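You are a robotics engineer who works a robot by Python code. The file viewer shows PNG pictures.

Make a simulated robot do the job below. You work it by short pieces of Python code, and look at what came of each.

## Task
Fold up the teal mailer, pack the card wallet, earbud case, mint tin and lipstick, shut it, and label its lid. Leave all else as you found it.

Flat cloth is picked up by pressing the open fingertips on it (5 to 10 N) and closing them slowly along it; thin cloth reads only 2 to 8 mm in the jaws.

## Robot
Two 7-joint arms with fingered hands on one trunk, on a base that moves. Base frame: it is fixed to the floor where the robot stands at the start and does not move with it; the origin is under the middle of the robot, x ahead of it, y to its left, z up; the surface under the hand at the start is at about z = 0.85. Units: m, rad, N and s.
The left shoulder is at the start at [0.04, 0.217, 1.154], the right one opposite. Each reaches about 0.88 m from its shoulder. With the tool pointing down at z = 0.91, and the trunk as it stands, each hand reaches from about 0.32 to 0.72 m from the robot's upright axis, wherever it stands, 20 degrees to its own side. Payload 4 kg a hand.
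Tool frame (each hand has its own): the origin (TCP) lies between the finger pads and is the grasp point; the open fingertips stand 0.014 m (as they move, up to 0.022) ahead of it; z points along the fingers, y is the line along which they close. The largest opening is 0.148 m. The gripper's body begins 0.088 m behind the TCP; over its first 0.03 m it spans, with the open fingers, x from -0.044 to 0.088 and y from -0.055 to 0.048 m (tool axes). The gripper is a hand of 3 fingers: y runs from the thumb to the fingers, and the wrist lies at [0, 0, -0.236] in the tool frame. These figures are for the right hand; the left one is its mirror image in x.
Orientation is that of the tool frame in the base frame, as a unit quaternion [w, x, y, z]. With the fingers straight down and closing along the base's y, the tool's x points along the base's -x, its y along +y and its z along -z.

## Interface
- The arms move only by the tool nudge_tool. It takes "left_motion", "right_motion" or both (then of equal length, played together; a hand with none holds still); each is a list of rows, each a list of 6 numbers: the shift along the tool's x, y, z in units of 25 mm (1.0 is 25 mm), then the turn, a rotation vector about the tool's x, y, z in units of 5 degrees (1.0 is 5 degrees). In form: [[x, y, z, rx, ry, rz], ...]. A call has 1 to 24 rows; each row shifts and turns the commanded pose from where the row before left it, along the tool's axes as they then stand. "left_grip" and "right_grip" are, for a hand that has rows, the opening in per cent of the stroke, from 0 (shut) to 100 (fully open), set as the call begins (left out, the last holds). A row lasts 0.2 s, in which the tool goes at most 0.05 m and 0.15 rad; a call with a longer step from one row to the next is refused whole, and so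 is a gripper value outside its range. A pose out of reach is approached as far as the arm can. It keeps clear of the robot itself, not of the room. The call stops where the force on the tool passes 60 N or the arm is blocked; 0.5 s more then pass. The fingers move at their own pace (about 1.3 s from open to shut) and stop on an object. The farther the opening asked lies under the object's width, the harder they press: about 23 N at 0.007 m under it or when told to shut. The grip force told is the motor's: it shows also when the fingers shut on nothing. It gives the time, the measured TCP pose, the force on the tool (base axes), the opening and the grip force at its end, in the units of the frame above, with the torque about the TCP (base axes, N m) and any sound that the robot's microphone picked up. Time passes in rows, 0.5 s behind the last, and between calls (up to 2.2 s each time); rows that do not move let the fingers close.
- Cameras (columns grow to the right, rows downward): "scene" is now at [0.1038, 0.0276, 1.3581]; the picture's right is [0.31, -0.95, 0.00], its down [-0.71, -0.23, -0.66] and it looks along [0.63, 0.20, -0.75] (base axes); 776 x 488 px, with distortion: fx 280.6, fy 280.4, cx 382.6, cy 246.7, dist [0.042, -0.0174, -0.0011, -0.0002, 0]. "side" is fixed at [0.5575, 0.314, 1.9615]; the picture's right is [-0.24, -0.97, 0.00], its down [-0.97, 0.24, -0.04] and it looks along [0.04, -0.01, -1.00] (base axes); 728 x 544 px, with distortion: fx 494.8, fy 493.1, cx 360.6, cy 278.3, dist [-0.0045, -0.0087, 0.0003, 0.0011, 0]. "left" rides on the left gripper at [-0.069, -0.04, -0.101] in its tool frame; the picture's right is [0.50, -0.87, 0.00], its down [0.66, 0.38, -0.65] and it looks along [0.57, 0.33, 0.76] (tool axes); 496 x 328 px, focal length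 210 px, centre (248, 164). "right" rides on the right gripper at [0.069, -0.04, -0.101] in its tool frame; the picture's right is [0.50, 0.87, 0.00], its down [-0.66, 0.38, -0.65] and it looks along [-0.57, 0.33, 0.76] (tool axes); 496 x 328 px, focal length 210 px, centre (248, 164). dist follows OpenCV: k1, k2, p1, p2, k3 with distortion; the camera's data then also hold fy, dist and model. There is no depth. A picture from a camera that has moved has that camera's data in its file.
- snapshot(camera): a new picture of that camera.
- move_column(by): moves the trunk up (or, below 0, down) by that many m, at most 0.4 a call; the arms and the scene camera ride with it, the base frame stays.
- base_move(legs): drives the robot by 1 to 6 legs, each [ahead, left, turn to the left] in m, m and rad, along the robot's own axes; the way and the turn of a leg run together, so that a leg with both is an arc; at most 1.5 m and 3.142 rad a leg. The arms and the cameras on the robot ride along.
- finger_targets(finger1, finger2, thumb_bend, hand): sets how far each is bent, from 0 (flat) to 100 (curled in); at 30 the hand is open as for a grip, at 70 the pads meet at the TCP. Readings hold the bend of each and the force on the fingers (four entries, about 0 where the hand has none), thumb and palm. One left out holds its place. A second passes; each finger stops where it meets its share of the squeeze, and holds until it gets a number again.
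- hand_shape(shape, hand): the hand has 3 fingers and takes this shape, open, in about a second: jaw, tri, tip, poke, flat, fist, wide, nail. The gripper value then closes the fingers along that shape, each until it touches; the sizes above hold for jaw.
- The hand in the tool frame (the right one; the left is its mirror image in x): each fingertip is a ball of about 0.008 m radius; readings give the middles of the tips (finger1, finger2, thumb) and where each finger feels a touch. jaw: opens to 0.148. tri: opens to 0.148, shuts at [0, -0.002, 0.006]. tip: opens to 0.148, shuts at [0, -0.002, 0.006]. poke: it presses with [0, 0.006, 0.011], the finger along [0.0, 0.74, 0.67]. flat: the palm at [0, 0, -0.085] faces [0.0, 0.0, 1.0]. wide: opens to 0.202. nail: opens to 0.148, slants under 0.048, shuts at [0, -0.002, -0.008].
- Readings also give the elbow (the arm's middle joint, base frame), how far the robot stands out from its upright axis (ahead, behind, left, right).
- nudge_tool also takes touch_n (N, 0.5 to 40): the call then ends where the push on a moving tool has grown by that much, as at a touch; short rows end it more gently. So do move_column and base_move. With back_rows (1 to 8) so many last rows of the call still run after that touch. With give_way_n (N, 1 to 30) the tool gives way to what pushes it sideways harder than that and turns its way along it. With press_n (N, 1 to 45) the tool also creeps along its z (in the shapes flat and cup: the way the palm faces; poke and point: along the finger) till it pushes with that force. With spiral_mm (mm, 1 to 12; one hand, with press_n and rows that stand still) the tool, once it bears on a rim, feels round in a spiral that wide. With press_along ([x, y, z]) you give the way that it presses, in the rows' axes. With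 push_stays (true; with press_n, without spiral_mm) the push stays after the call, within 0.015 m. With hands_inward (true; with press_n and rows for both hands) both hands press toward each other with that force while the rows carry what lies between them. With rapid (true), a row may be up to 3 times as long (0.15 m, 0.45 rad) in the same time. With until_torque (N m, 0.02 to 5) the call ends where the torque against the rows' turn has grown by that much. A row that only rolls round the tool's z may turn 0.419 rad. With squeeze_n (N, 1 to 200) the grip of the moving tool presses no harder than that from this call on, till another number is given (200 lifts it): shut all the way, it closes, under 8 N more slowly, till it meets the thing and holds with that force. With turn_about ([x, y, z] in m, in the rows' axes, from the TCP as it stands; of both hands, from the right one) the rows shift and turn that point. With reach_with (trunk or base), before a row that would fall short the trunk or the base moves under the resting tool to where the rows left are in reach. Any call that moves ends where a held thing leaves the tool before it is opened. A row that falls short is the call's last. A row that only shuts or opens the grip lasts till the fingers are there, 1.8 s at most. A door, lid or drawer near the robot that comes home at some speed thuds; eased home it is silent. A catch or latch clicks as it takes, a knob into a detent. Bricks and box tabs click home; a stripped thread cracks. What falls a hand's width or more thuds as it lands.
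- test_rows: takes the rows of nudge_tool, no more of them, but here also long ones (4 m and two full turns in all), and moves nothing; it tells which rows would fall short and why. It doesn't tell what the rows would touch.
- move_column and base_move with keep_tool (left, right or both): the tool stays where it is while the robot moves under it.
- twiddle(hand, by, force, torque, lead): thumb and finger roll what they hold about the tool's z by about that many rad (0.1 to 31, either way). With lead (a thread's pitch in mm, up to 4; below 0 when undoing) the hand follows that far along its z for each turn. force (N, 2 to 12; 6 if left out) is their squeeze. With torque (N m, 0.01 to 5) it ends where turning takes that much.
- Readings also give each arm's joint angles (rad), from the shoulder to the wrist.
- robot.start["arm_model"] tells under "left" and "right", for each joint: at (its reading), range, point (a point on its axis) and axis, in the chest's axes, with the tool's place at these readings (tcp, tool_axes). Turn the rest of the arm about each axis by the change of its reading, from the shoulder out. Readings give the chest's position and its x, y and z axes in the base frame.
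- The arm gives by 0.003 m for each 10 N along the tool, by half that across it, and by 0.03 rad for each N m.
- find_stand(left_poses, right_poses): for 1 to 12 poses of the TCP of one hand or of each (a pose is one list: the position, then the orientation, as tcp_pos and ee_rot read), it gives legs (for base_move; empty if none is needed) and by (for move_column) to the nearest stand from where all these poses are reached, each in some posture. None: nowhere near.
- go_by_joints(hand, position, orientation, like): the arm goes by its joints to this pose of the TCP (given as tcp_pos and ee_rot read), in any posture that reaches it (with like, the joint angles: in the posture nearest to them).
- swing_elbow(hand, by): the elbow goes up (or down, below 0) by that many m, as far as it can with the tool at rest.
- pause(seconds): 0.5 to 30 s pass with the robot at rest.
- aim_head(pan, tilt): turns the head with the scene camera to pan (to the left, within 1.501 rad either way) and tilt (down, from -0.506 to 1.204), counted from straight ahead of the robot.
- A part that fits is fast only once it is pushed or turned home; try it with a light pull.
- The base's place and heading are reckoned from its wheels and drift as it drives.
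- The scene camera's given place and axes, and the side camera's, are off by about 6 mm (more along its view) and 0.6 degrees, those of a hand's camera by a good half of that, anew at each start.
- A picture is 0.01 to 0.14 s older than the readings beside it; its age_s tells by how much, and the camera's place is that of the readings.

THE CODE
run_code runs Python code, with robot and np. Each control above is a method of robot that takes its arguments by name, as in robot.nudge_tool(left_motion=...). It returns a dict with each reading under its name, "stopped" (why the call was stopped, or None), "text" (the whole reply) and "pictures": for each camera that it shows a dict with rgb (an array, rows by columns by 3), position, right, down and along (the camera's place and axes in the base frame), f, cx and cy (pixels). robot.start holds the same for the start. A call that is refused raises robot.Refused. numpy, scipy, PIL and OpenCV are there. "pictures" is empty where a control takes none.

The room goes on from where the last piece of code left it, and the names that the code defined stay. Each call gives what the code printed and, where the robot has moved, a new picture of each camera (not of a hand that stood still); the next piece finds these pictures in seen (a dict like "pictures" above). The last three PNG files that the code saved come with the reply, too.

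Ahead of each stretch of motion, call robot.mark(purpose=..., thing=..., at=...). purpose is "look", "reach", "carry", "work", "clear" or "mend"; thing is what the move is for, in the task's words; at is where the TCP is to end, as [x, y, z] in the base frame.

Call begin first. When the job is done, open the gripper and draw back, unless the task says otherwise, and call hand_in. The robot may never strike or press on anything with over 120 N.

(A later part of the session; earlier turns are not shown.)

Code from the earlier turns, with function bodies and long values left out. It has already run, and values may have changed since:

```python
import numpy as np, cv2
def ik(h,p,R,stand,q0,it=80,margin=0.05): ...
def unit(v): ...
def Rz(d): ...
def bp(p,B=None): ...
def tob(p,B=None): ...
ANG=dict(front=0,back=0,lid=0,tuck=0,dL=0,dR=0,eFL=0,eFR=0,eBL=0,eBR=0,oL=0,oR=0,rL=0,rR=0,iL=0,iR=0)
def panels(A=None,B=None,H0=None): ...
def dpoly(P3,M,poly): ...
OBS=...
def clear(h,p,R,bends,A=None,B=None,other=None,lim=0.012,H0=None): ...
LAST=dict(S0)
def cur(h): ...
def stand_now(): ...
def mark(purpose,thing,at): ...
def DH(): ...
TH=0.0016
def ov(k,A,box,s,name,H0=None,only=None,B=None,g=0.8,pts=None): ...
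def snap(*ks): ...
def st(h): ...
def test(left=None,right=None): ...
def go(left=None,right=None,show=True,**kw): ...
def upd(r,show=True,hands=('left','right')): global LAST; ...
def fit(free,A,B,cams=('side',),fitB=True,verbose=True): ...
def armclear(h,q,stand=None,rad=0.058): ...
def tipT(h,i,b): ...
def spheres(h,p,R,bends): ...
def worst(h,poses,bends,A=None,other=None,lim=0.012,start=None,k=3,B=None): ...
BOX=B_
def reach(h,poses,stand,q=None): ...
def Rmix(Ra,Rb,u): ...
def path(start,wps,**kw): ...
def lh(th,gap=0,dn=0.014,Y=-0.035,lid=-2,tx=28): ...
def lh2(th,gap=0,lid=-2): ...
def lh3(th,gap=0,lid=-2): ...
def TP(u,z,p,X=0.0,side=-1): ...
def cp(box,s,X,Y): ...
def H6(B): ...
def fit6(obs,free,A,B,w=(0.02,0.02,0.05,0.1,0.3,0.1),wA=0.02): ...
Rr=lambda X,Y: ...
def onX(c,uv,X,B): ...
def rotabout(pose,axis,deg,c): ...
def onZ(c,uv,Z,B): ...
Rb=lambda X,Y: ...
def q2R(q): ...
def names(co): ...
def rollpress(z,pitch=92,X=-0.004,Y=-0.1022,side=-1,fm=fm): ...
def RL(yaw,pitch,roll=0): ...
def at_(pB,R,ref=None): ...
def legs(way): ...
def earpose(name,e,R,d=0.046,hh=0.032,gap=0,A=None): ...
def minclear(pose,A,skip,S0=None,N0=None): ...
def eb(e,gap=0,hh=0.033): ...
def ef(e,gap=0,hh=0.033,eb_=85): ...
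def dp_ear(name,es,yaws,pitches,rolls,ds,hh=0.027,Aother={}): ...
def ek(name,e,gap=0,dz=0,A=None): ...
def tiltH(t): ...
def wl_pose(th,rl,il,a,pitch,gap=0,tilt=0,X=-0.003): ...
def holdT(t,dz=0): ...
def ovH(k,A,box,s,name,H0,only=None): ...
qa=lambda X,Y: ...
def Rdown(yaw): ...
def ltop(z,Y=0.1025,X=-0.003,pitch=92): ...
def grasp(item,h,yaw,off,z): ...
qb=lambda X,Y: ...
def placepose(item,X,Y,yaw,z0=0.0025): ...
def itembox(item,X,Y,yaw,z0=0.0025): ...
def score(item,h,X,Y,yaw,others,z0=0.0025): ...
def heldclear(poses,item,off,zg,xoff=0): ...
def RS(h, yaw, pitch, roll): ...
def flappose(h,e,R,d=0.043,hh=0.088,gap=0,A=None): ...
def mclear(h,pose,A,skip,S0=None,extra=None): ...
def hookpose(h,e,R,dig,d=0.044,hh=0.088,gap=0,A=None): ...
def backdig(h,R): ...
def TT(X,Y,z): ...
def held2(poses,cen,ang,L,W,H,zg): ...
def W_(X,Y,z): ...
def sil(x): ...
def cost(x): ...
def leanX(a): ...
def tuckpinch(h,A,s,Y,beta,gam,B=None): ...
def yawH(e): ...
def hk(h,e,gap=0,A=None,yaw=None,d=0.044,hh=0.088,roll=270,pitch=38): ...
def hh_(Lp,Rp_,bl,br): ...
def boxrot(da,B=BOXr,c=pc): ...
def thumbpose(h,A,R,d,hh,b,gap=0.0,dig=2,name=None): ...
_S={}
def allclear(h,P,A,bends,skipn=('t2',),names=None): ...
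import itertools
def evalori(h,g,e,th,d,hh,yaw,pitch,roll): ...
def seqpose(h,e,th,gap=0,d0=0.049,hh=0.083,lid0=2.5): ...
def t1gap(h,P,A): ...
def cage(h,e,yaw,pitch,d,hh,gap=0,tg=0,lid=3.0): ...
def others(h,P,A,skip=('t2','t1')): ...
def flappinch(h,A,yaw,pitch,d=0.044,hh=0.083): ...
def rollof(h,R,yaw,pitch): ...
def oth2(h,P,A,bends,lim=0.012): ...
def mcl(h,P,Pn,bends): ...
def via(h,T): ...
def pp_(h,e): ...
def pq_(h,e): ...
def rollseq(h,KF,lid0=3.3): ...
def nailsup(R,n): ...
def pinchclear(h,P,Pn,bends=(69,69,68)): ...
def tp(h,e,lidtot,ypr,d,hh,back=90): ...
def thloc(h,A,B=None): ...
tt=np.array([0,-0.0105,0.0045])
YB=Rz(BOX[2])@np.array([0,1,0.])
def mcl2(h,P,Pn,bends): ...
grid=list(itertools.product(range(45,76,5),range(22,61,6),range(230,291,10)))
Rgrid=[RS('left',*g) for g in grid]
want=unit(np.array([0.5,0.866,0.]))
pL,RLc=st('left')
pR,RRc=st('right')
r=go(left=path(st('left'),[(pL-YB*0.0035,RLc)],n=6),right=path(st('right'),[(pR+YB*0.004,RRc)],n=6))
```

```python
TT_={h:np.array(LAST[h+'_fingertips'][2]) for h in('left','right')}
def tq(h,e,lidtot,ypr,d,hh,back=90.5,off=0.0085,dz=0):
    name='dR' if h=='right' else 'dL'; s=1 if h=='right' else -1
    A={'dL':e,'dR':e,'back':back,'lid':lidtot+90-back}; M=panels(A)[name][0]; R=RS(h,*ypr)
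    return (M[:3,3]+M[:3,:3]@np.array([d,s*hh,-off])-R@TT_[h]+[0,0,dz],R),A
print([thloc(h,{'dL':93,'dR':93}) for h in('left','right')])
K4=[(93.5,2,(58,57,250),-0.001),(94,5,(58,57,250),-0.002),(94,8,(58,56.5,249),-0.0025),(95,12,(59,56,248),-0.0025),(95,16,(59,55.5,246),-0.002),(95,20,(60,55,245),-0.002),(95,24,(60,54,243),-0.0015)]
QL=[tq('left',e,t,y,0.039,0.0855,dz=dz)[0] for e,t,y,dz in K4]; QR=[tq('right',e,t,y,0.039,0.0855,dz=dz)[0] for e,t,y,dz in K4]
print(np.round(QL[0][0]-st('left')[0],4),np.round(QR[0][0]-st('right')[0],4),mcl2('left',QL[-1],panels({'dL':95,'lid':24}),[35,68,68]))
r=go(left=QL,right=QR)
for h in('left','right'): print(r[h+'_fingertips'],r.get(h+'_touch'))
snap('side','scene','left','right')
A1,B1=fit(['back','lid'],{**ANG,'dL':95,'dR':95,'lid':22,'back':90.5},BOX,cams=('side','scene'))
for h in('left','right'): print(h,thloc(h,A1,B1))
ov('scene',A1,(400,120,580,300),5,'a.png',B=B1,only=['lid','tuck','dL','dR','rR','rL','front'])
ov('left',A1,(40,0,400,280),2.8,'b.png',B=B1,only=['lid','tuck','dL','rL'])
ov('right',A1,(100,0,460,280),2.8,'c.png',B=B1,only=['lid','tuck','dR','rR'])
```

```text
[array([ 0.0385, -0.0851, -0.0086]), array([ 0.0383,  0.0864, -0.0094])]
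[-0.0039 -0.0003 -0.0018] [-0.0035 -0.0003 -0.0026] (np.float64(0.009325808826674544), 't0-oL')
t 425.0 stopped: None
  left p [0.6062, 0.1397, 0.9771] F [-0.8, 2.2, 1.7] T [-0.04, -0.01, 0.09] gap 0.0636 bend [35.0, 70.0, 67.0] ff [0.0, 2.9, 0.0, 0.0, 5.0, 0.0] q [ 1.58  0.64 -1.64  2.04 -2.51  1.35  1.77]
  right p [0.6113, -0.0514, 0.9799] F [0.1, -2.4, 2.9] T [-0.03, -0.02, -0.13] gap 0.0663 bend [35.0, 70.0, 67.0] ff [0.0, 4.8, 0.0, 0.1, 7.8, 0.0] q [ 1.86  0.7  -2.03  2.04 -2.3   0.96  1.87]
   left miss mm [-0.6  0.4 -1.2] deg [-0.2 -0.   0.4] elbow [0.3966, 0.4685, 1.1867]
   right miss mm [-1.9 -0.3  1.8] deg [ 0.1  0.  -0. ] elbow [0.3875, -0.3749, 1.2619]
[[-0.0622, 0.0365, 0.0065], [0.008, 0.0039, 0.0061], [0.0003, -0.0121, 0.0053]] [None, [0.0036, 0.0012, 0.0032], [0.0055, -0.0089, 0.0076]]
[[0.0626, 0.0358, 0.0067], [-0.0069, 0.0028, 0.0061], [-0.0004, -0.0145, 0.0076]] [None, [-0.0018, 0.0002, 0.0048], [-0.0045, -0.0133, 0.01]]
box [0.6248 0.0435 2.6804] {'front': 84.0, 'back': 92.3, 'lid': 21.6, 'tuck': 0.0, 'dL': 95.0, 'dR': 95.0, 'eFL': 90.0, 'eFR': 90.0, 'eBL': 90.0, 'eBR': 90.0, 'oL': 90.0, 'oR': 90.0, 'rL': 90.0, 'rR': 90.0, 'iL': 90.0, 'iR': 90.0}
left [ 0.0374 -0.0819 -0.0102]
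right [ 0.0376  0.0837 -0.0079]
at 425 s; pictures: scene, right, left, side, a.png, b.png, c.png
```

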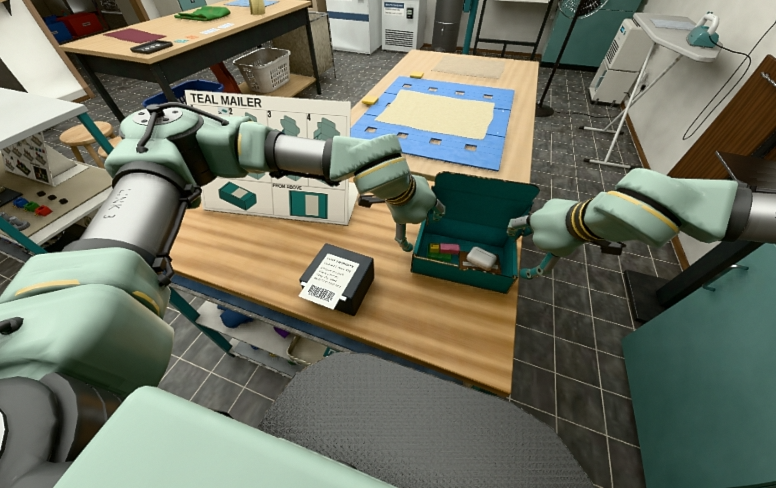

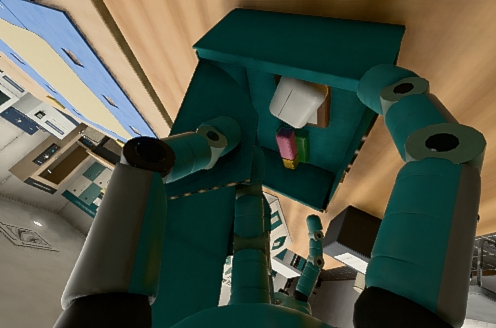

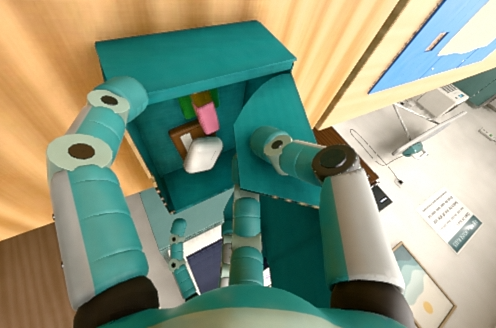

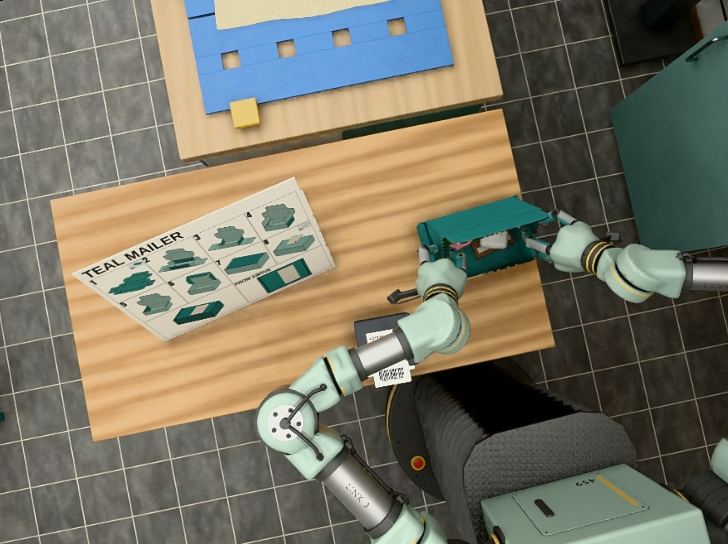

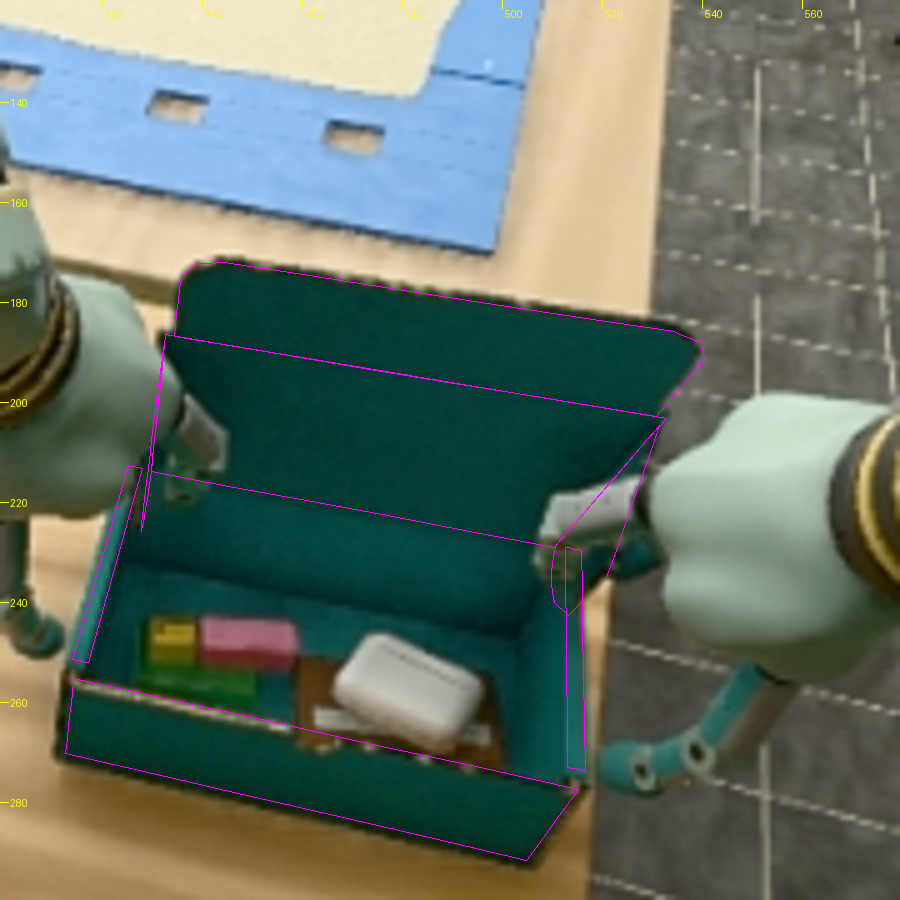

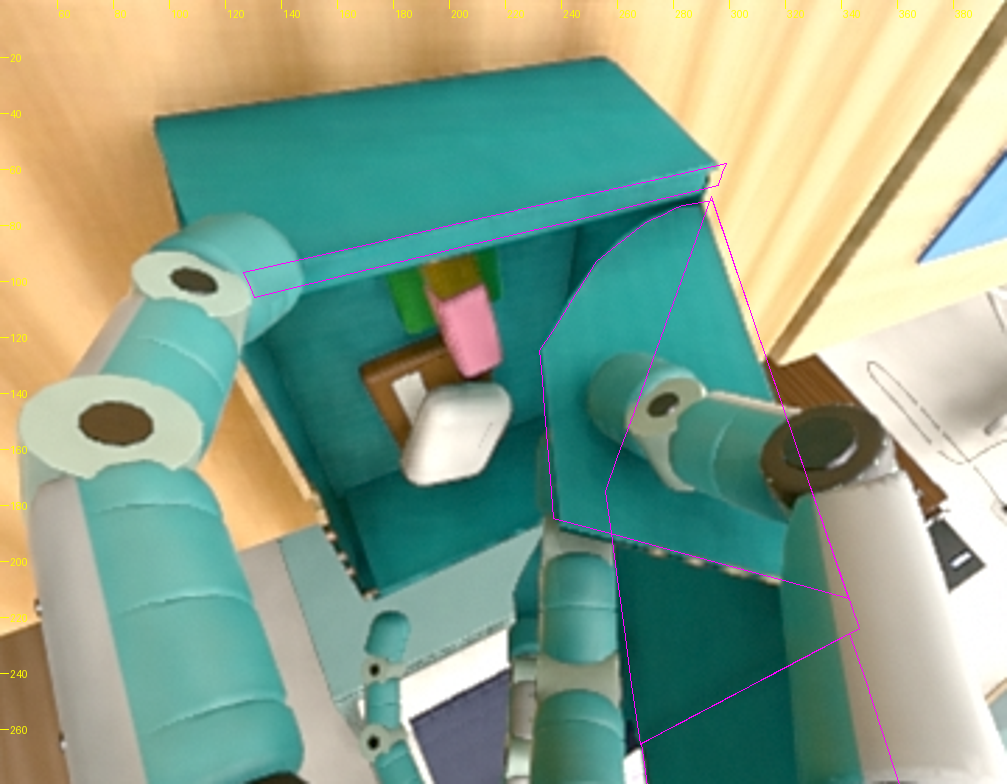

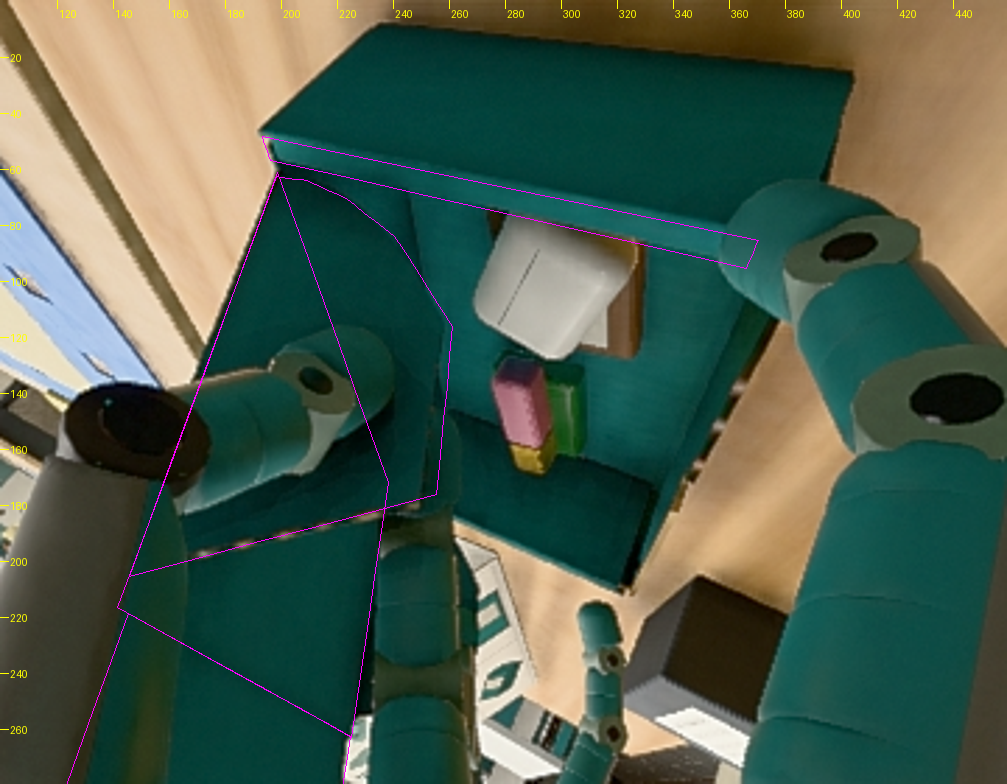

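```python
BOX[:]=[0.6248,0.0437,2.7]; ANG.update(back=91.5,lid=22.5,dL=95,dR=94)
XB=Rz(BOX[2])@np.array([1,0,0.]); YB=Rz(BOX[2])@np.array([0,1,0.])
TT_={h:np.array(LAST[h+'_fingertips'][2]) for h in('left','right')}
print([thloc(h,{}) for h in('left','right')])
grid=list(itertools.product(range(50,71,5),range(34,59,4),range(225,256,5)))
Rgrid=[RS('left',*g) for g in grid]
for th in(32,38,44,48):
    Pn=panels({'dL':94,'dR':94,'lid':th-1.5}); M=Pn['dL'][0]; c_=M[:3,3]+M[:3,:2]@np.array([0.038,-0.083])-M[:3,2]*0.0085; L=[]
    for g,R in zip(grid,Rgrid):
        ang=np.degrees(np.arccos((R.T@M[:3,2])@want))
        if ang>39: continue
        o=mcl2('left',(c_-R@TT_['left'],R),Pn,[35,68,68]); L.append((round(o[0]*1000),round(ang),g,o[1]))
    L.sort(key=lambda l:-l[0]+0.2*l[1]); print(th,[l for l in L if l[2][0]<=65][:7])
```

```text
[array([ 0.038 , -0.0823, -0.01  ]), array([ 0.0384,  0.0841, -0.0075])]
32 [(15, 37, (65, 54, 230), 'palm-tuck'), (14, 37, (65, 50, 230), 't0-oL'), (14, 38, (60, 54, 235), 't0-oL'), (13, 38, (55, 54, 240), 't0-oL'), (12, 37, (65, 46, 230), 't0-oL'), (12, 38, (60, 50, 235), 't0-oL'), (11, 34, (55, 58, 245), 't0-oL')]
38 [(14, 37, (65, 50, 230), 'palm-tuck'), (12, 37, (60, 50, 235), 't0-oL'), (12, 37, (65, 46, 230), 't0-oL'), (11, 36, (65, 42, 230), 't0-oL'), (11, 38, (55, 50, 240), 't0-oL'), (11, 38, (55, 54, 240), 'palm-tuck'), (10, 37, (60, 46, 235), 't0-oL')]
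44 [(12, 36, (65, 46, 230), 't0-oL'), (11, 36, (65, 42, 230), 't0-oL'), (11, 37, (60, 46, 235), 't0-oL'), (11, 39, (50, 50, 245), 't0-oL'), (10, 38, (55, 50, 240), 'palm-tuck'), (9, 36, (65, 38, 230), 't0-oL'), (9, 37, (60, 50, 235), 'palm-tuck')]
48 [(11, 36, (65, 42, 230), 't0-oL'), (10, 37, (60, 46, 235), 'palm-tuck'), (10, 39, (50, 50, 245), 'palm-tuck'), (9, 35, (65, 38, 230), 't0-oL'), (9, 38, (55, 46, 240), 't0-oL'), (8, 36, (65, 46, 230), 'palm-tuck'), (8, 37, (60, 42, 235), 't0-oL')]
at 425 s; pictures: none, as the robot has not moved
```

```python
K5=[(94.5,27,(60,53,241.5)),(94.5,31,(59.5,51.5,239.5)),(94,35,(59,50,238)),(94,39,(58.5,48.5,237.5)),(93.5,43,(58,47,237)),(93.5,46,(57.5,46.5,237.5))]
QL=[tq('left',e+1.5,t,y,0.038,0.0828,back=91.3,off=0.01)[0] for e,t,y in K5]; QR=[tq('right',e+1.0,t,y,0.0385,0.083,back=91.3,off=0.0078)[0] for e,t,y in K5]
print(np.round(QL[0][0]-st('left')[0],4),np.round(QR[0][0]-st('right')[0],4))
print([mcl2('left',P,panels({'dL':95,'lid':k[1]-1.3}),[35,68,68]) for P,k in zip(QL,K5)][-3:],[mcl2('right',P,panels({'dR':94,'lid':k[1]-1.3}),[35,68,68]) for P,k in zip(QR,K5)][-3:])
ok=test(left=QL,right=QR); o,q=reach('left',QL,stand_now()); print(np.round(q,2),armclear('left',q))
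if ok:
    r=go(left=QL,right=QR)
    for h in('left','right'): print(r[h+'_fingertips'],r.get(h+'_touch'))
    snap('side','scene','left','right')
    A1,B1=fit(['lid'],{**ANG,'lid':44},BOX,cams=('side','scene'))
    for h in('left','right'): print(h,thloc(h,A1,B1))
    ov('scene',A1,(400,150,580,310),5,'a.png',B=B1,only=['lid','tuck','dL','dR','rR','rL','front'])
    ov('left',A1,(40,0,400,280),2.8,'b.png',B=B1,only=['lid','tuck','dL','rL'])
    ov('right',A1,(100,0,460,280),2.8,'c.png',B=B1,only=['lid','tuck','dR','rR'])
```

```text
[-0.0037 -0.0001 -0.0046] [-0.0038 -0.0007 -0.004 ]
[(np.float64(0.010506284328089635), 't0-oL'), (np.float64(0.01121615773592007), 't0-oL'), (np.float64(0.010952422414834932), 't0-oL')] [(np.float64(0.00874133123942897), 't0-oR'), (np.float64(0.009652149451738845), 't0-oR'), (np.float64(0.009689705103656679), 't0-oR')]
[ 1.46  0.72 -1.68  2.14 -2.76  1.23  1.8 ] (array([0.379, 0.49 , 1.153]), {'table': 208, 'printer': 135, 'label': 134, 'card': 272})
t 426.5 stopped: None
  left p [0.5874, 0.1414, 0.9462] F [0.9, 2.5, 2.8] T [-0.02, -0.01, 0.11] gap 0.0641 bend [35.0, 68.0, 67.0] ff [0.0, 3.9, 0.1, 0.0, 6.4, 0.1] q [ 1.46  0.71 -1.68  2.17 -2.78  1.26  1.8 ]
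  right p [0.5948, -0.0547, 0.9478] F [-0.3, -3.9, 0.6] T [-0.01, -0.06, -0.18] gap 0.0658 bend [35.0, 69.0, 67.0] ff [0.1, 4.2, 0.0, 0.0, 7.5, 0.0] q [ 1.73  0.79 -2.02  2.15 -2.65  0.91  1.94]
   left miss mm [-0.8  1.   0.6] deg [ 0.2 -0.1 -0.1] elbow [0.3777, 0.4906, 1.1522]
   right miss mm [ 1.  -0.7  1.5] deg [-0.1  0.1 -0.1] elbow [0.3743, -0.3941, 1.2151]
[[-0.0622, 0.0365, 0.0065], [0.0084, 0.0045, 0.0067], [0.0003, -0.0121, 0.0053]] [None, [0.0034, 0.0026, 0.0048], [0.0049, -0.0112, 0.0114]]
[[0.0626, 0.0358, 0.0067], [-0.0077, 0.0055, 0.0057], [-0.0006, -0.0136, 0.006]] [None, [-0.0033, 0.0034, 0.0035], [-0.0055, -0.014, 0.0124]]
box [0.6239 0.0424 3.0685] {'front': 84.0, 'back': 91.5, 'lid': 43.7, 'tuck': 0.0, 'dL': 95.0, 'dR': 94.0, 'eFL': 90.0, 'eFR': 90.0, 'eBL': 90.0, 'eBR': 90.0, 'oL': 90.0, 'oR': 90.0, 'rL': 90.0, 'rR': 90.0, 'iL': 90.0, 'iR': 90.0}
left [ 0.0377 -0.0819 -0.0124]
right [ 0.0381  0.0842 -0.0068]
at 427 s; pictures: scene, right, left, side, a.png, b.png, c.png
```

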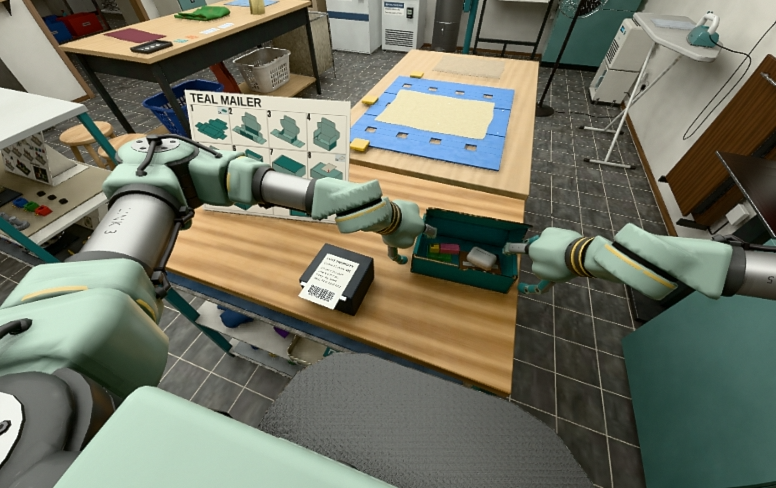

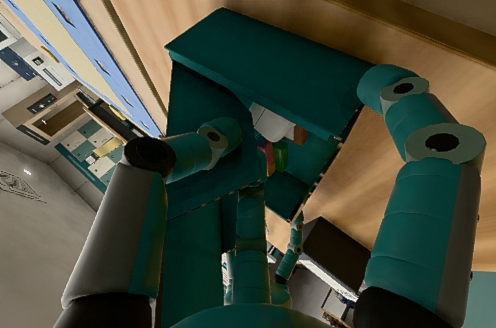

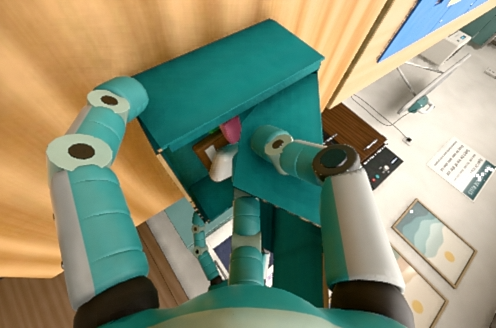

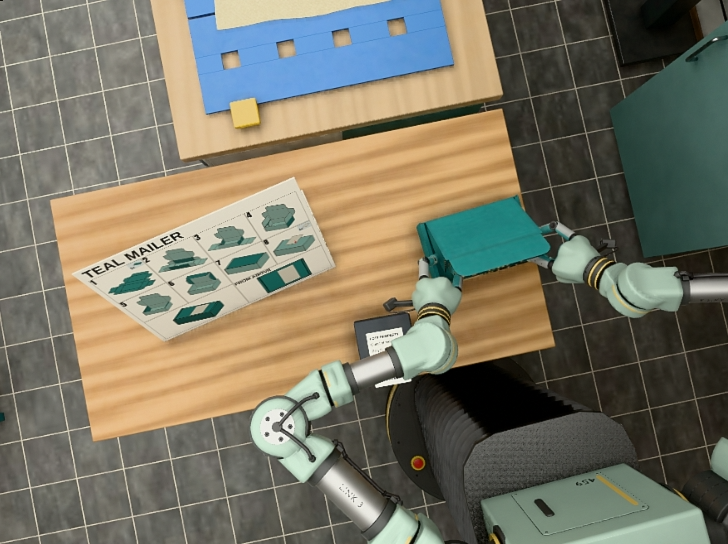

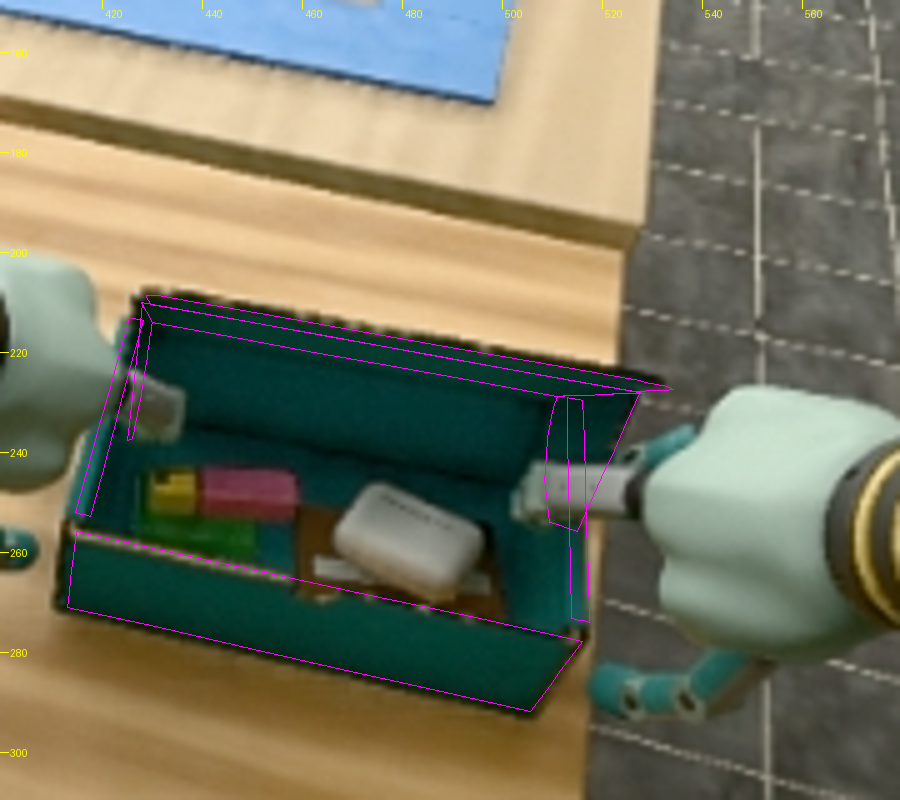

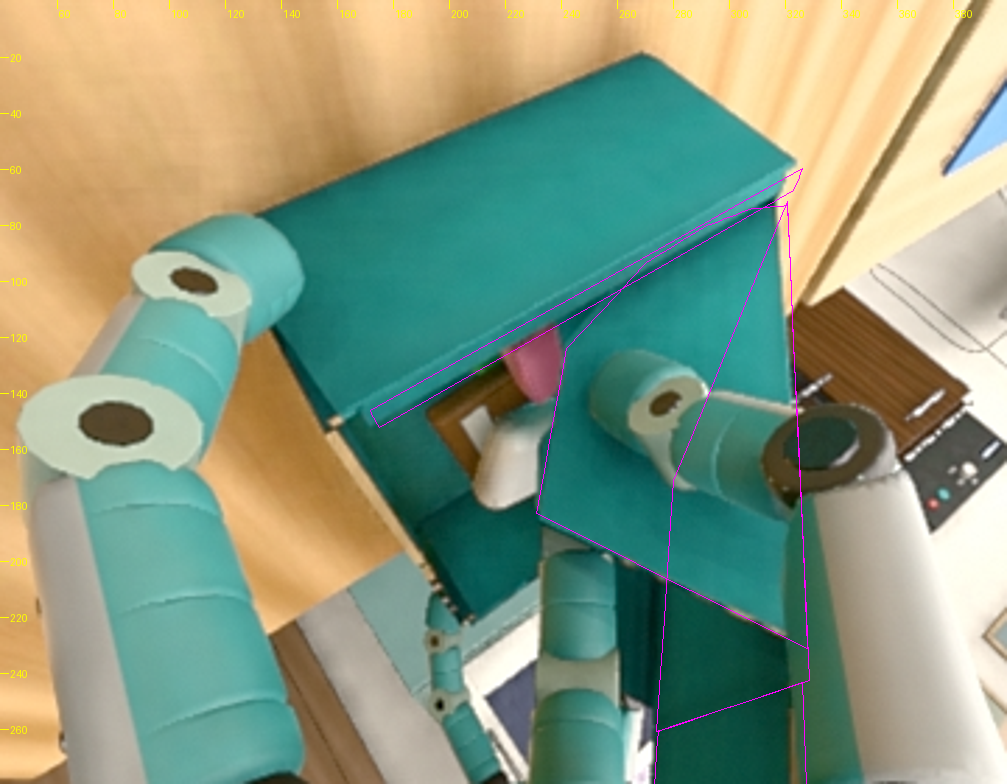

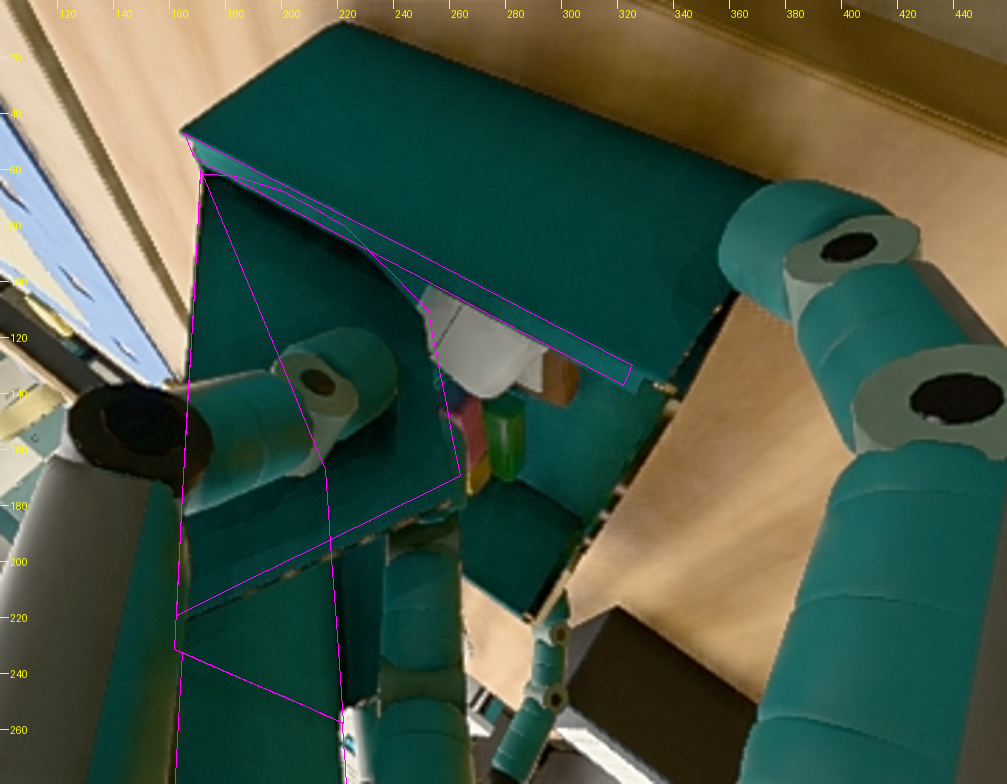

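```python
BOX[:]=[0.6243,0.0430,2.9]; ANG.update(back=91.5,lid=43.7,dL=89,dR=89)
XB=Rz(BOX[2])@np.array([1,0,0.]); YB=Rz(BOX[2])@np.array([0,1,0.])
NAILS={h:None for h in('left','right')}
def lidpose(h,A,hh,Y,R,gap=0.0,B=None):
    M,_=panels(A,B)['lid']; n=-M[:3,2]; c=M[:3,3]+M[:3,0]*hh+M[:3,1]*Y
    T=np.array([[0.007,0.004,0.006],[-0.007,0.004,0.006],[0,-0.008,0.006]]); v=R.T@(-n)
    sup=(T@v).max()+max(0.0078,0.0098*v[2]+0.003*np.hypot(v[0],v[1]))
    return (c+n*(sup+TH/2+gap),R)
pL,RLc=st('left'); pR,RRc=st('right')
RH=RS('left',10,66,270); HP=lidpose('left',{},0.055,0.012,RH,gap=0.006); print(tob(HP[0]),oth2('left',HP,{},[70,70,70],0.02))
Ra=RS('left',52,46,239); Rb=RS('left',42,48,243)
w1=[(pL+YB*0.008-XB*0.003,RLc),(pL+YB*0.010-XB*0.022+[0,0,0.003],Ra),(pL+YB*0.016-XB*0.043+[0,0,0.008],Ra),(pL+YB*0.045-XB*0.05+[0,0,0.022],Rb)]
P1=path(st('left'),w1,step=0.016,rstep=0.1); print(len(P1))
for P in P1: print(np.round(tob(P[0])[0],3),oth2('left',P,{},[35,58,67],0.009),armclear('left',ik('left',*P,stand_now(),LAST['left_joint angles'])[0])[1]['label'],np.round(ik('left',*P,stand_now(),LAST['left_joint angles'])[0][4],2))
w2=[(bp([-0.02,0.165,0.15]),Rmix(Rb,RH,0.4)),(bp([0.04,0.125,0.175]),Rmix(Rb,RH,0.85)),(HP[0]+XB*0.018+YB*0.03+[0,0,0.03],RH),HP]
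P2=path(P1[-1],w2,step=0.033,rstep=0.12); print(len(P2))
print(worst('left',P2[:5],[35,58,67],start=P1[-1],lim=0.02),worst('left',P2[5:],[55,68,68],start=P2[4],lim=0.02)); print(test(left=P1+P2))
```

```text
[[0.0449 0.012  0.1217]] {'f0-lid': 5, 'f1-lid': 16, 't0-lid': 7, 't2-lid': 17, 't1-lid': 12}
7
[-0.033  0.106  0.094] {'t2-dL': 5} 133 -2.76
[-0.045  0.109  0.096] {'t1-dL': 8, 't2-dL': 7} 133 -2.73
[-0.06   0.111  0.098] {'t2-dL': 8} 135 -2.73
[-0.074  0.115  0.102] {} 138 -2.75
[-0.079  0.123  0.106] {} 145 -2.64
[-0.081  0.137  0.113] {} 154 -2.48
[-0.081  0.144  0.116] {} 158 -2.4
11
{'t0-printer': (-10, 0), 'f0-printer': (-9, 0), 'f0-label': (8, 0)} {'t0-lid': (-9, 5), 'f0-lid': (-9, 5), 't1-lid': (12, 5), 'f1-lid': (16, 5), 'f0-dL': (17, 5), 't2-lid': (20, 5)}
True
at 427 s; pictures: scene, side
```

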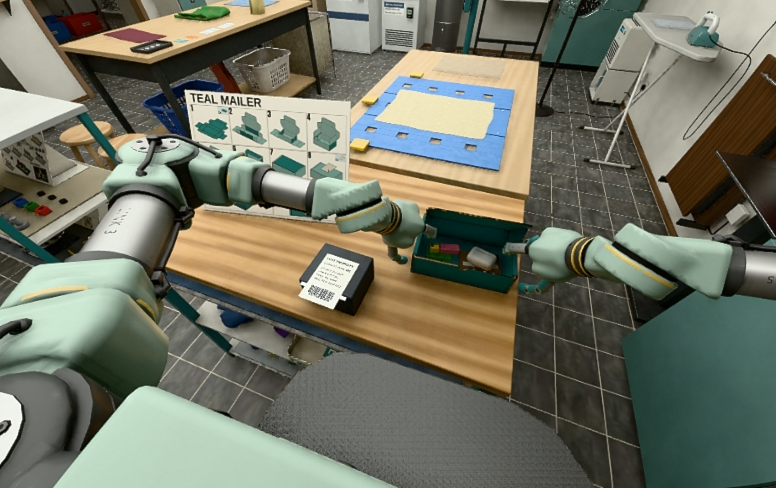

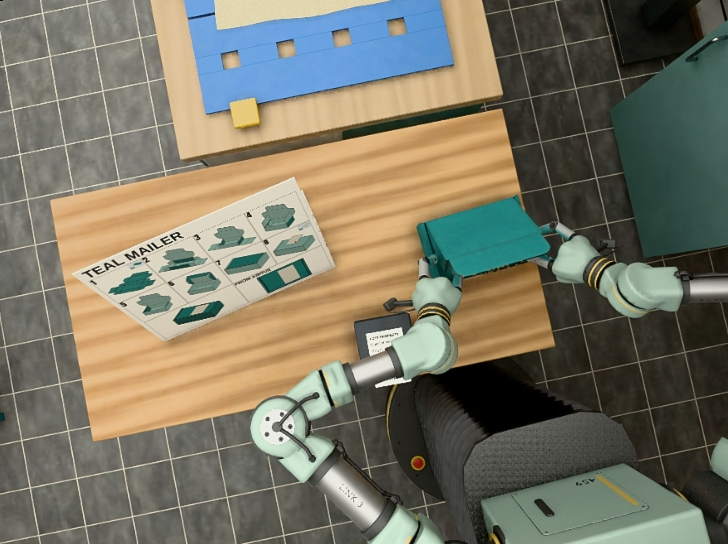

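```python
def t0w(P,b=35): return P[0]+P[1]@tipT('left',0,b)
print(OBS['printer'])
for P in P1: print(np.round(t0w(P),3),{k:v for k,v in clear('left',*P,[35,58,67],lim=0.04).items() if 'printer' in k or 'label' in k})
Ra=RS('left',52,48,243); Rb=RS('left',40,52,252)
w1=[(pL+YB*0.008-XB*0.003,RLc),(pL+YB*0.011-XB*0.021+[0,0,0.005],Rmix(RLc,Ra,0.6)),(pL+YB*0.018-XB*0.040+[0,0,0.015],Ra),(pL+YB*0.042-XB*0.040+[0,0,0.032],Rb)]
P1=path(st('left'),w1,step=0.015,rstep=0.1); print(len(P1))
for P in P1: print(np.round(tob(P[0])[0],3),clear('left',*P,[35,58,67],lim=0.016))
RH=RS('left',0,70,285); HP=lidpose('left',{},0.055,0.012,RH,gap=0.008); print(oth2('left',HP,{},[70,70,70],0.03))
w2=[(bp([-0.02,0.16,0.165]),Rmix(Rb,RH,0.4)),(bp([0.045,0.12,0.185]),Rmix(Rb,RH,0.85)),(HP[0]+XB*0.02+YB*0.025+[0,0,0.03],RH),HP]
P2=path(P1[-1],w2,step=0.033,rstep=0.12); print(len(P2))
for i,P in enumerate(P2): print(i,np.round(tob(P[0])[0],3),clear('left',*P,[min(70,35+6*max(0,i-1)),min(70,58+6*i),68],lim=0.018))
print(test(left=P1+P2))
```

```text
(array([0.458 , 0.2857, 0.887 ]), (0.056, 0.06, 0.037), np.float64(-3.8))
[0.545 0.174 0.891] {'f0-printer': 25}
[0.534 0.177 0.892] {'f0-printer': 20}
[0.52  0.179 0.894] {'f0-printer': 19, 't0-printer': 36, 'f0-label': 38}
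[0.506 0.183 0.898] {'f0-printer': 17, 't0-printer': 31, 'f0-label': 35}
[0.501 0.192 0.903] {'f0-printer': 10, 't0-printer': 22, 'f0-label': 27}
[0.498 0.207 0.91 ] {'f0-printer': -3, 't0-printer': 7, 'f0-label': 14, 't0-label': 32}
[0.498 0.216 0.914] {'f0-printer': -8, 't0-printer': -1, 'f0-label': 8, 't0-label': 24}
7
[-0.033  0.106  0.094] {'t2-dL': 5, 'f2-dL': 9, 't1-dL': 11, 'f1-dL': 13}
[-0.044  0.109  0.096] {'t1-dL': 8, 't2-dL': 8, 'f1-dL': 11, 'f2-dL': 12}
[-0.058  0.112  0.101] {'t2-dL': 10, 't1-dL': 11, 'f2-dL': 15}
[-0.07   0.116  0.107] {}
[-0.072  0.123  0.114] {}
[-0.072  0.135  0.122] {'f0-printer': 10, 't0-printer': 13}
[-0.071  0.141  0.126] {'f0-printer': 6, 't0-printer': 6}
{'f0-lid': 9, 'f2-lid': 26, 'f1-lid': 19, 't0-lid': 9, 't2-lid': 19, 't1-lid': 14}
11
0 [-0.061  0.149  0.136] {'t0-printer': 8, 'f0-printer': 13}
1 [-0.043  0.157  0.151] {}
2 [-0.02   0.16   0.165] {}
3 [0.007 0.151 0.175] {}
4 [0.033 0.133 0.183] {}
5 [0.049 0.113 0.184] {}
6 [0.059 0.086 0.177] {}
7 [0.066 0.056 0.165] {}
8 [0.066 0.032 0.15 ] {}
9 [0.055 0.019 0.134] {}
10 [0.047 0.012 0.124] {'f0-lid': 9, 't0-lid': 9, 't1-lid': 14}
True
at 427 s; pictures: scene, side
```

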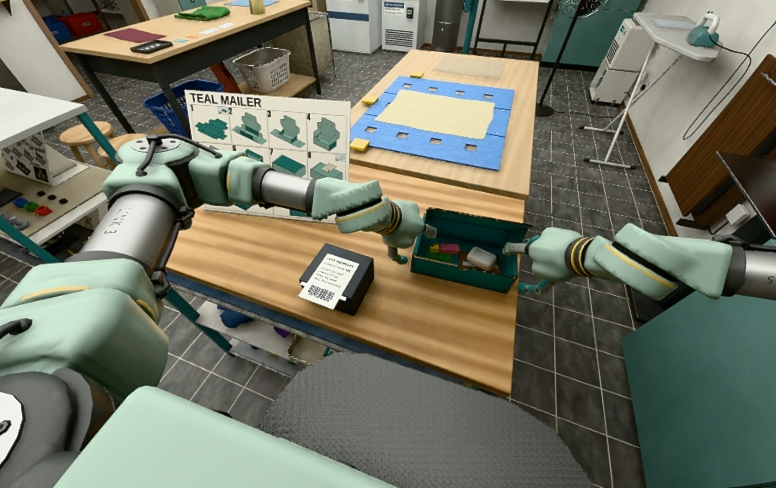

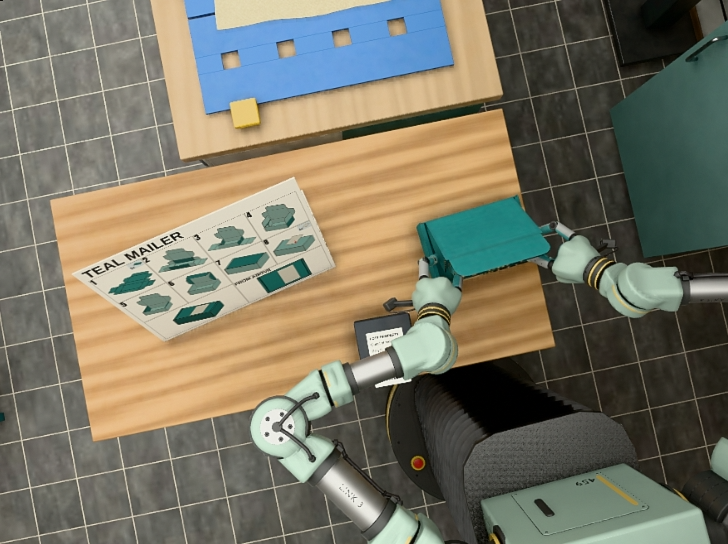

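```python
P1=P1[:5]
w2=[(bp([-0.066,0.135,0.136]),Rb)]+w2
P2=path(P1[-1],w2,step=0.031,rstep=0.12); print(len(P2))
for i,P in enumerate(P2[:5]): print(i,np.round(tob(P[0])[0],3),clear('left',*P,[35,58,67],lim=0.018))
PRo=[(pR-YB*0.005,RRc)]+[(pR-YB*0.006,RRc)]*(len(P1)-1)
mark('clear','left dust flap of the mailer',P1[-1][0])
r=upd(robot.finger_targets(finger2=58,hand='left')); print(r['left_fingertips'])
if r['left_bend'][1]<63:
    r=go(left=P1,right=PRo)
    snap('side','scene','left')
    A1,B1=fit(['lid'],{**ANG},BOX,cams=('side','scene'))
    ov('left',A1,(40,0,400,280),2.8,'b.png',B=B1,only=['lid','tuck','dL','rL'])
```

```text
12
0 [-0.07   0.129  0.126] {'f0-printer': 17}
1 [-0.062  0.14   0.142] {'t0-printer': 17}
2 [-0.039  0.155  0.157] {}
3 [-0.014  0.159  0.167] {}
4 [0.013 0.148 0.177] {}
t 427.9 stopped: None
  left p [0.5869, 0.1412, 0.9448] F [-0.1, 1.1, 0.4] T [-0.01, 0.0, -0.01] gap 0.0647 bend [35.0, 59.0, 67.0] ff [0.0, 0.1, 0.0, 0.1, 1.4, 0.0] q [ 1.46  0.71 -1.68  2.17 -2.78  1.26  1.8 ]
  right p [0.5947, -0.0546, 0.9481] F [-0.2, -3.9, 2.0] T [-0.04, -0.07, -0.19] gap 0.0659 bend [35.0, 69.0, 67.0] ff [0.0, 4.3, 0.1, 0.1, 7.6, 0.1] q [ 1.72  0.79 -2.02  2.15 -2.65  0.91  1.94]
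[[-0.0622, 0.0365, 0.0065], [0.0231, 0.0118, 0.0084], [0.0002, -0.0134, 0.0059]]
t 429.5 stopped: None
  left p [0.5456, 0.1656, 0.9658] F [-0.6, 0.5, -0.4] T [0.01, 0.02, -0.01] gap 0.0644 bend [35.0, 57.0, 67.0] ff [0.0, 0.1, 0.1, 0.0, 0.0, 0.0] q [ 1.49  0.85 -1.62  2.27 -2.56  1.2   1.72]
  right p [0.5938, -0.058, 0.9493] F [0.2, 0.4, 2.1] T [0.02, -0.06, 0.0] gap 0.066 bend [35.0, 70.0, 67.0] ff [0.0, 3.5, 0.1, 0.0, 3.0, 0.0] q [ 1.72  0.8  -2.02  2.15 -2.64  0.9   1.93]
   left miss mm [-0.8  3.5  0.5] deg [ 0.1 -0.3  0.1] elbow [0.3478, 0.5286, 1.1657]
   right miss mm [-0.3  2.1  3.3] deg [-0.1  0.  -0.1] elbow [0.3705, -0.3994, 1.2166]
box [0.6225 0.044  3.2856] {'front': 84.0, 'back': 91.5, 'lid': 42.7, 'tuck': 0.0, 'dL': 89.0, 'dR': 89.0, 'eFL': 90.0, 'eFR': 90.0, 'eBL': 90.0, 'eBR': 90.0, 'oL': 90.0, 'oR': 90.0, 'rL': 90.0, 'rR': 90.0, 'iL': 90.0, 'iR': 90.0}
at 430 s; pictures: scene, right, left, side, b.png
```

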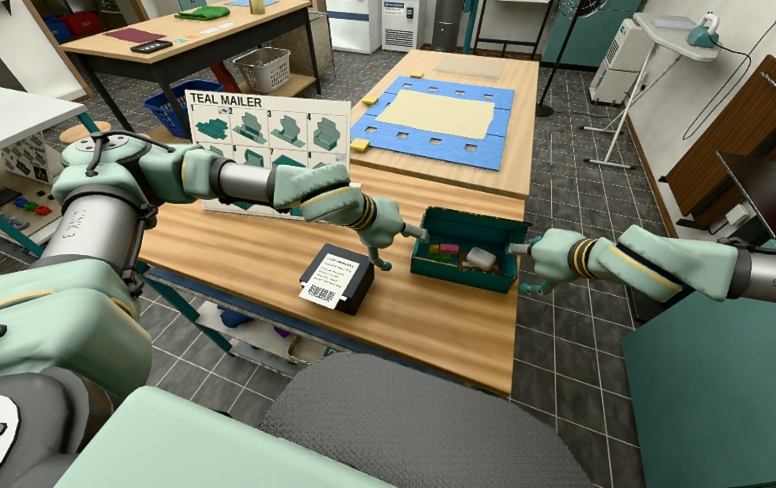

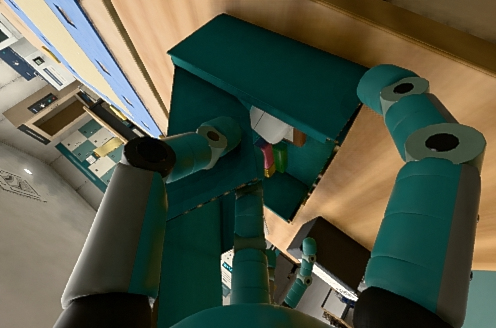

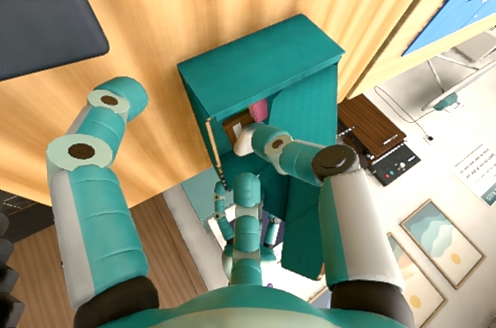

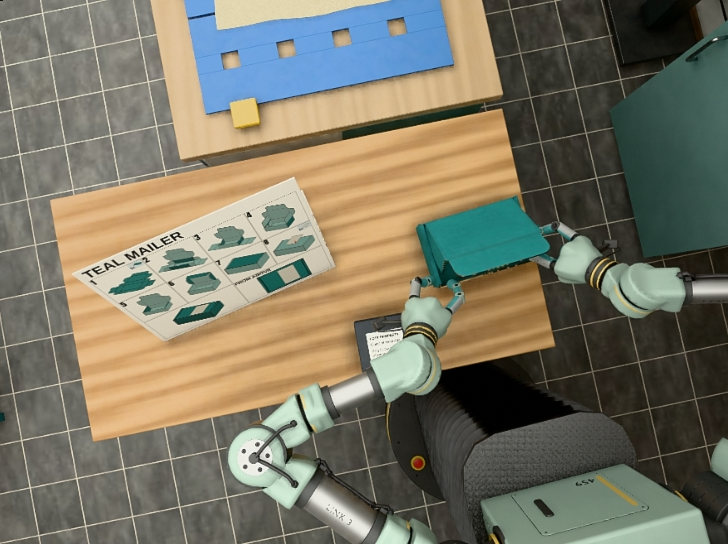

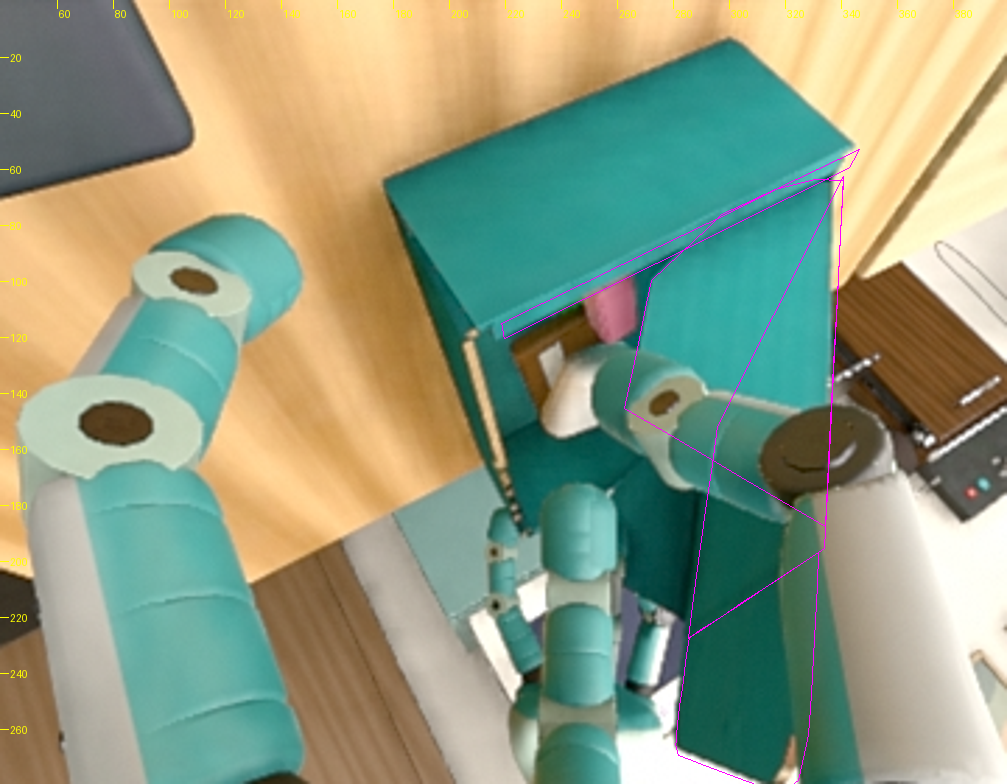

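```python
BOX[:]=B1; ANG.update(lid=42.7)
XB=Rz(BOX[2])@np.array([1,0,0.]); YB=Rz(BOX[2])@np.array([0,1,0.])
RH=RS('left',0,70,285); HP=lidpose('left',{},0.055,0.012,RH,gap=0.006)
w2=[(bp([-0.066,0.135,0.136]),Rb),(bp([-0.02,0.16,0.165]),Rmix(Rb,RH,0.4)),(bp([0.045,0.12,0.185]),Rmix(Rb,RH,0.85)),(HP[0]+XB*0.02+YB*0.025+[0,0,0.03],RH),HP]
P2=path(st('left'),w2,step=0.031,rstep=0.12)
mark('reach','lid of the mailer',HP[0])
r=go(left=P2,left_grip=0,squeeze_n=10); print(r['left_fingertips'])
nl=-panels()['lid'][0][:3,2]
if r['stopped'] is None:
    r=go(left=[(HP[0]-nl*0.0025*i,RH) for i in range(1,5)],touch_n=1.2); print(r.get('left_touch'),r['left_fingertips'],(cur('left')[0]-HP[0])@nl)
```

```text
t 432.5 stopped: None
  left p [0.6703, 0.0563, 0.9759] F [3.3, 1.0, 2.5] T [0.09, 0.06, -0.1] gap 0.0057 bend [58.0, 68.0, 70.0] ff [3.4, 0.0, 0.0, 0.0, 0.0, 0.0] q [ 1.64  0.21 -1.68  1.06 -1.68  1.49  0.68]
  ( right [0.5929, -0.0603, 0.9457] F [-1.2, -2.2, -1.1] )
   left miss mm [ 2.3 -2.3  2.4] deg [ 0.2  0.1 -0. ] elbow [0.4506, 0.321, 1.2086]
[[-0.028, 0.0133, 0.005], [0.0083, 0.0046, 0.0085], [0.0007, -0.0064, 0.0069]]
t 434.0 stopped: stopped in row 4 (left hand): the force on the tool changed by as much as was asked; the commanded pose now lies on the row's line, as far along as the tool got
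  left p [0.6658, 0.0573, 0.9725] F [-0.2, -0.3, 0.3] T [-0.01, 0.03, 0.02] gap 0.0001 bend [68.0, 68.0, 70.0] ff [0.1, 0.1, 0.1, 0.0, 0.1, 0.0] q [ 1.64  0.22 -1.67  1.1  -1.68  1.48  0.71]
  ( right [0.5951, -0.0592, 0.947] F [-0.1, -0.9, 1.7] )
   left miss mm [ 4.9 -0.9  5.9] deg [0.1 0.1 0.3] elbow [0.4469, 0.3254, 1.2087]
None [[-0.0096, 0.0062, 0.0059], [0.0083, 0.0046, 0.0085], [0.0007, -0.0064, 0.0069]] -0.0023712102919942885
at 434 s; pictures: scene, left, side
```

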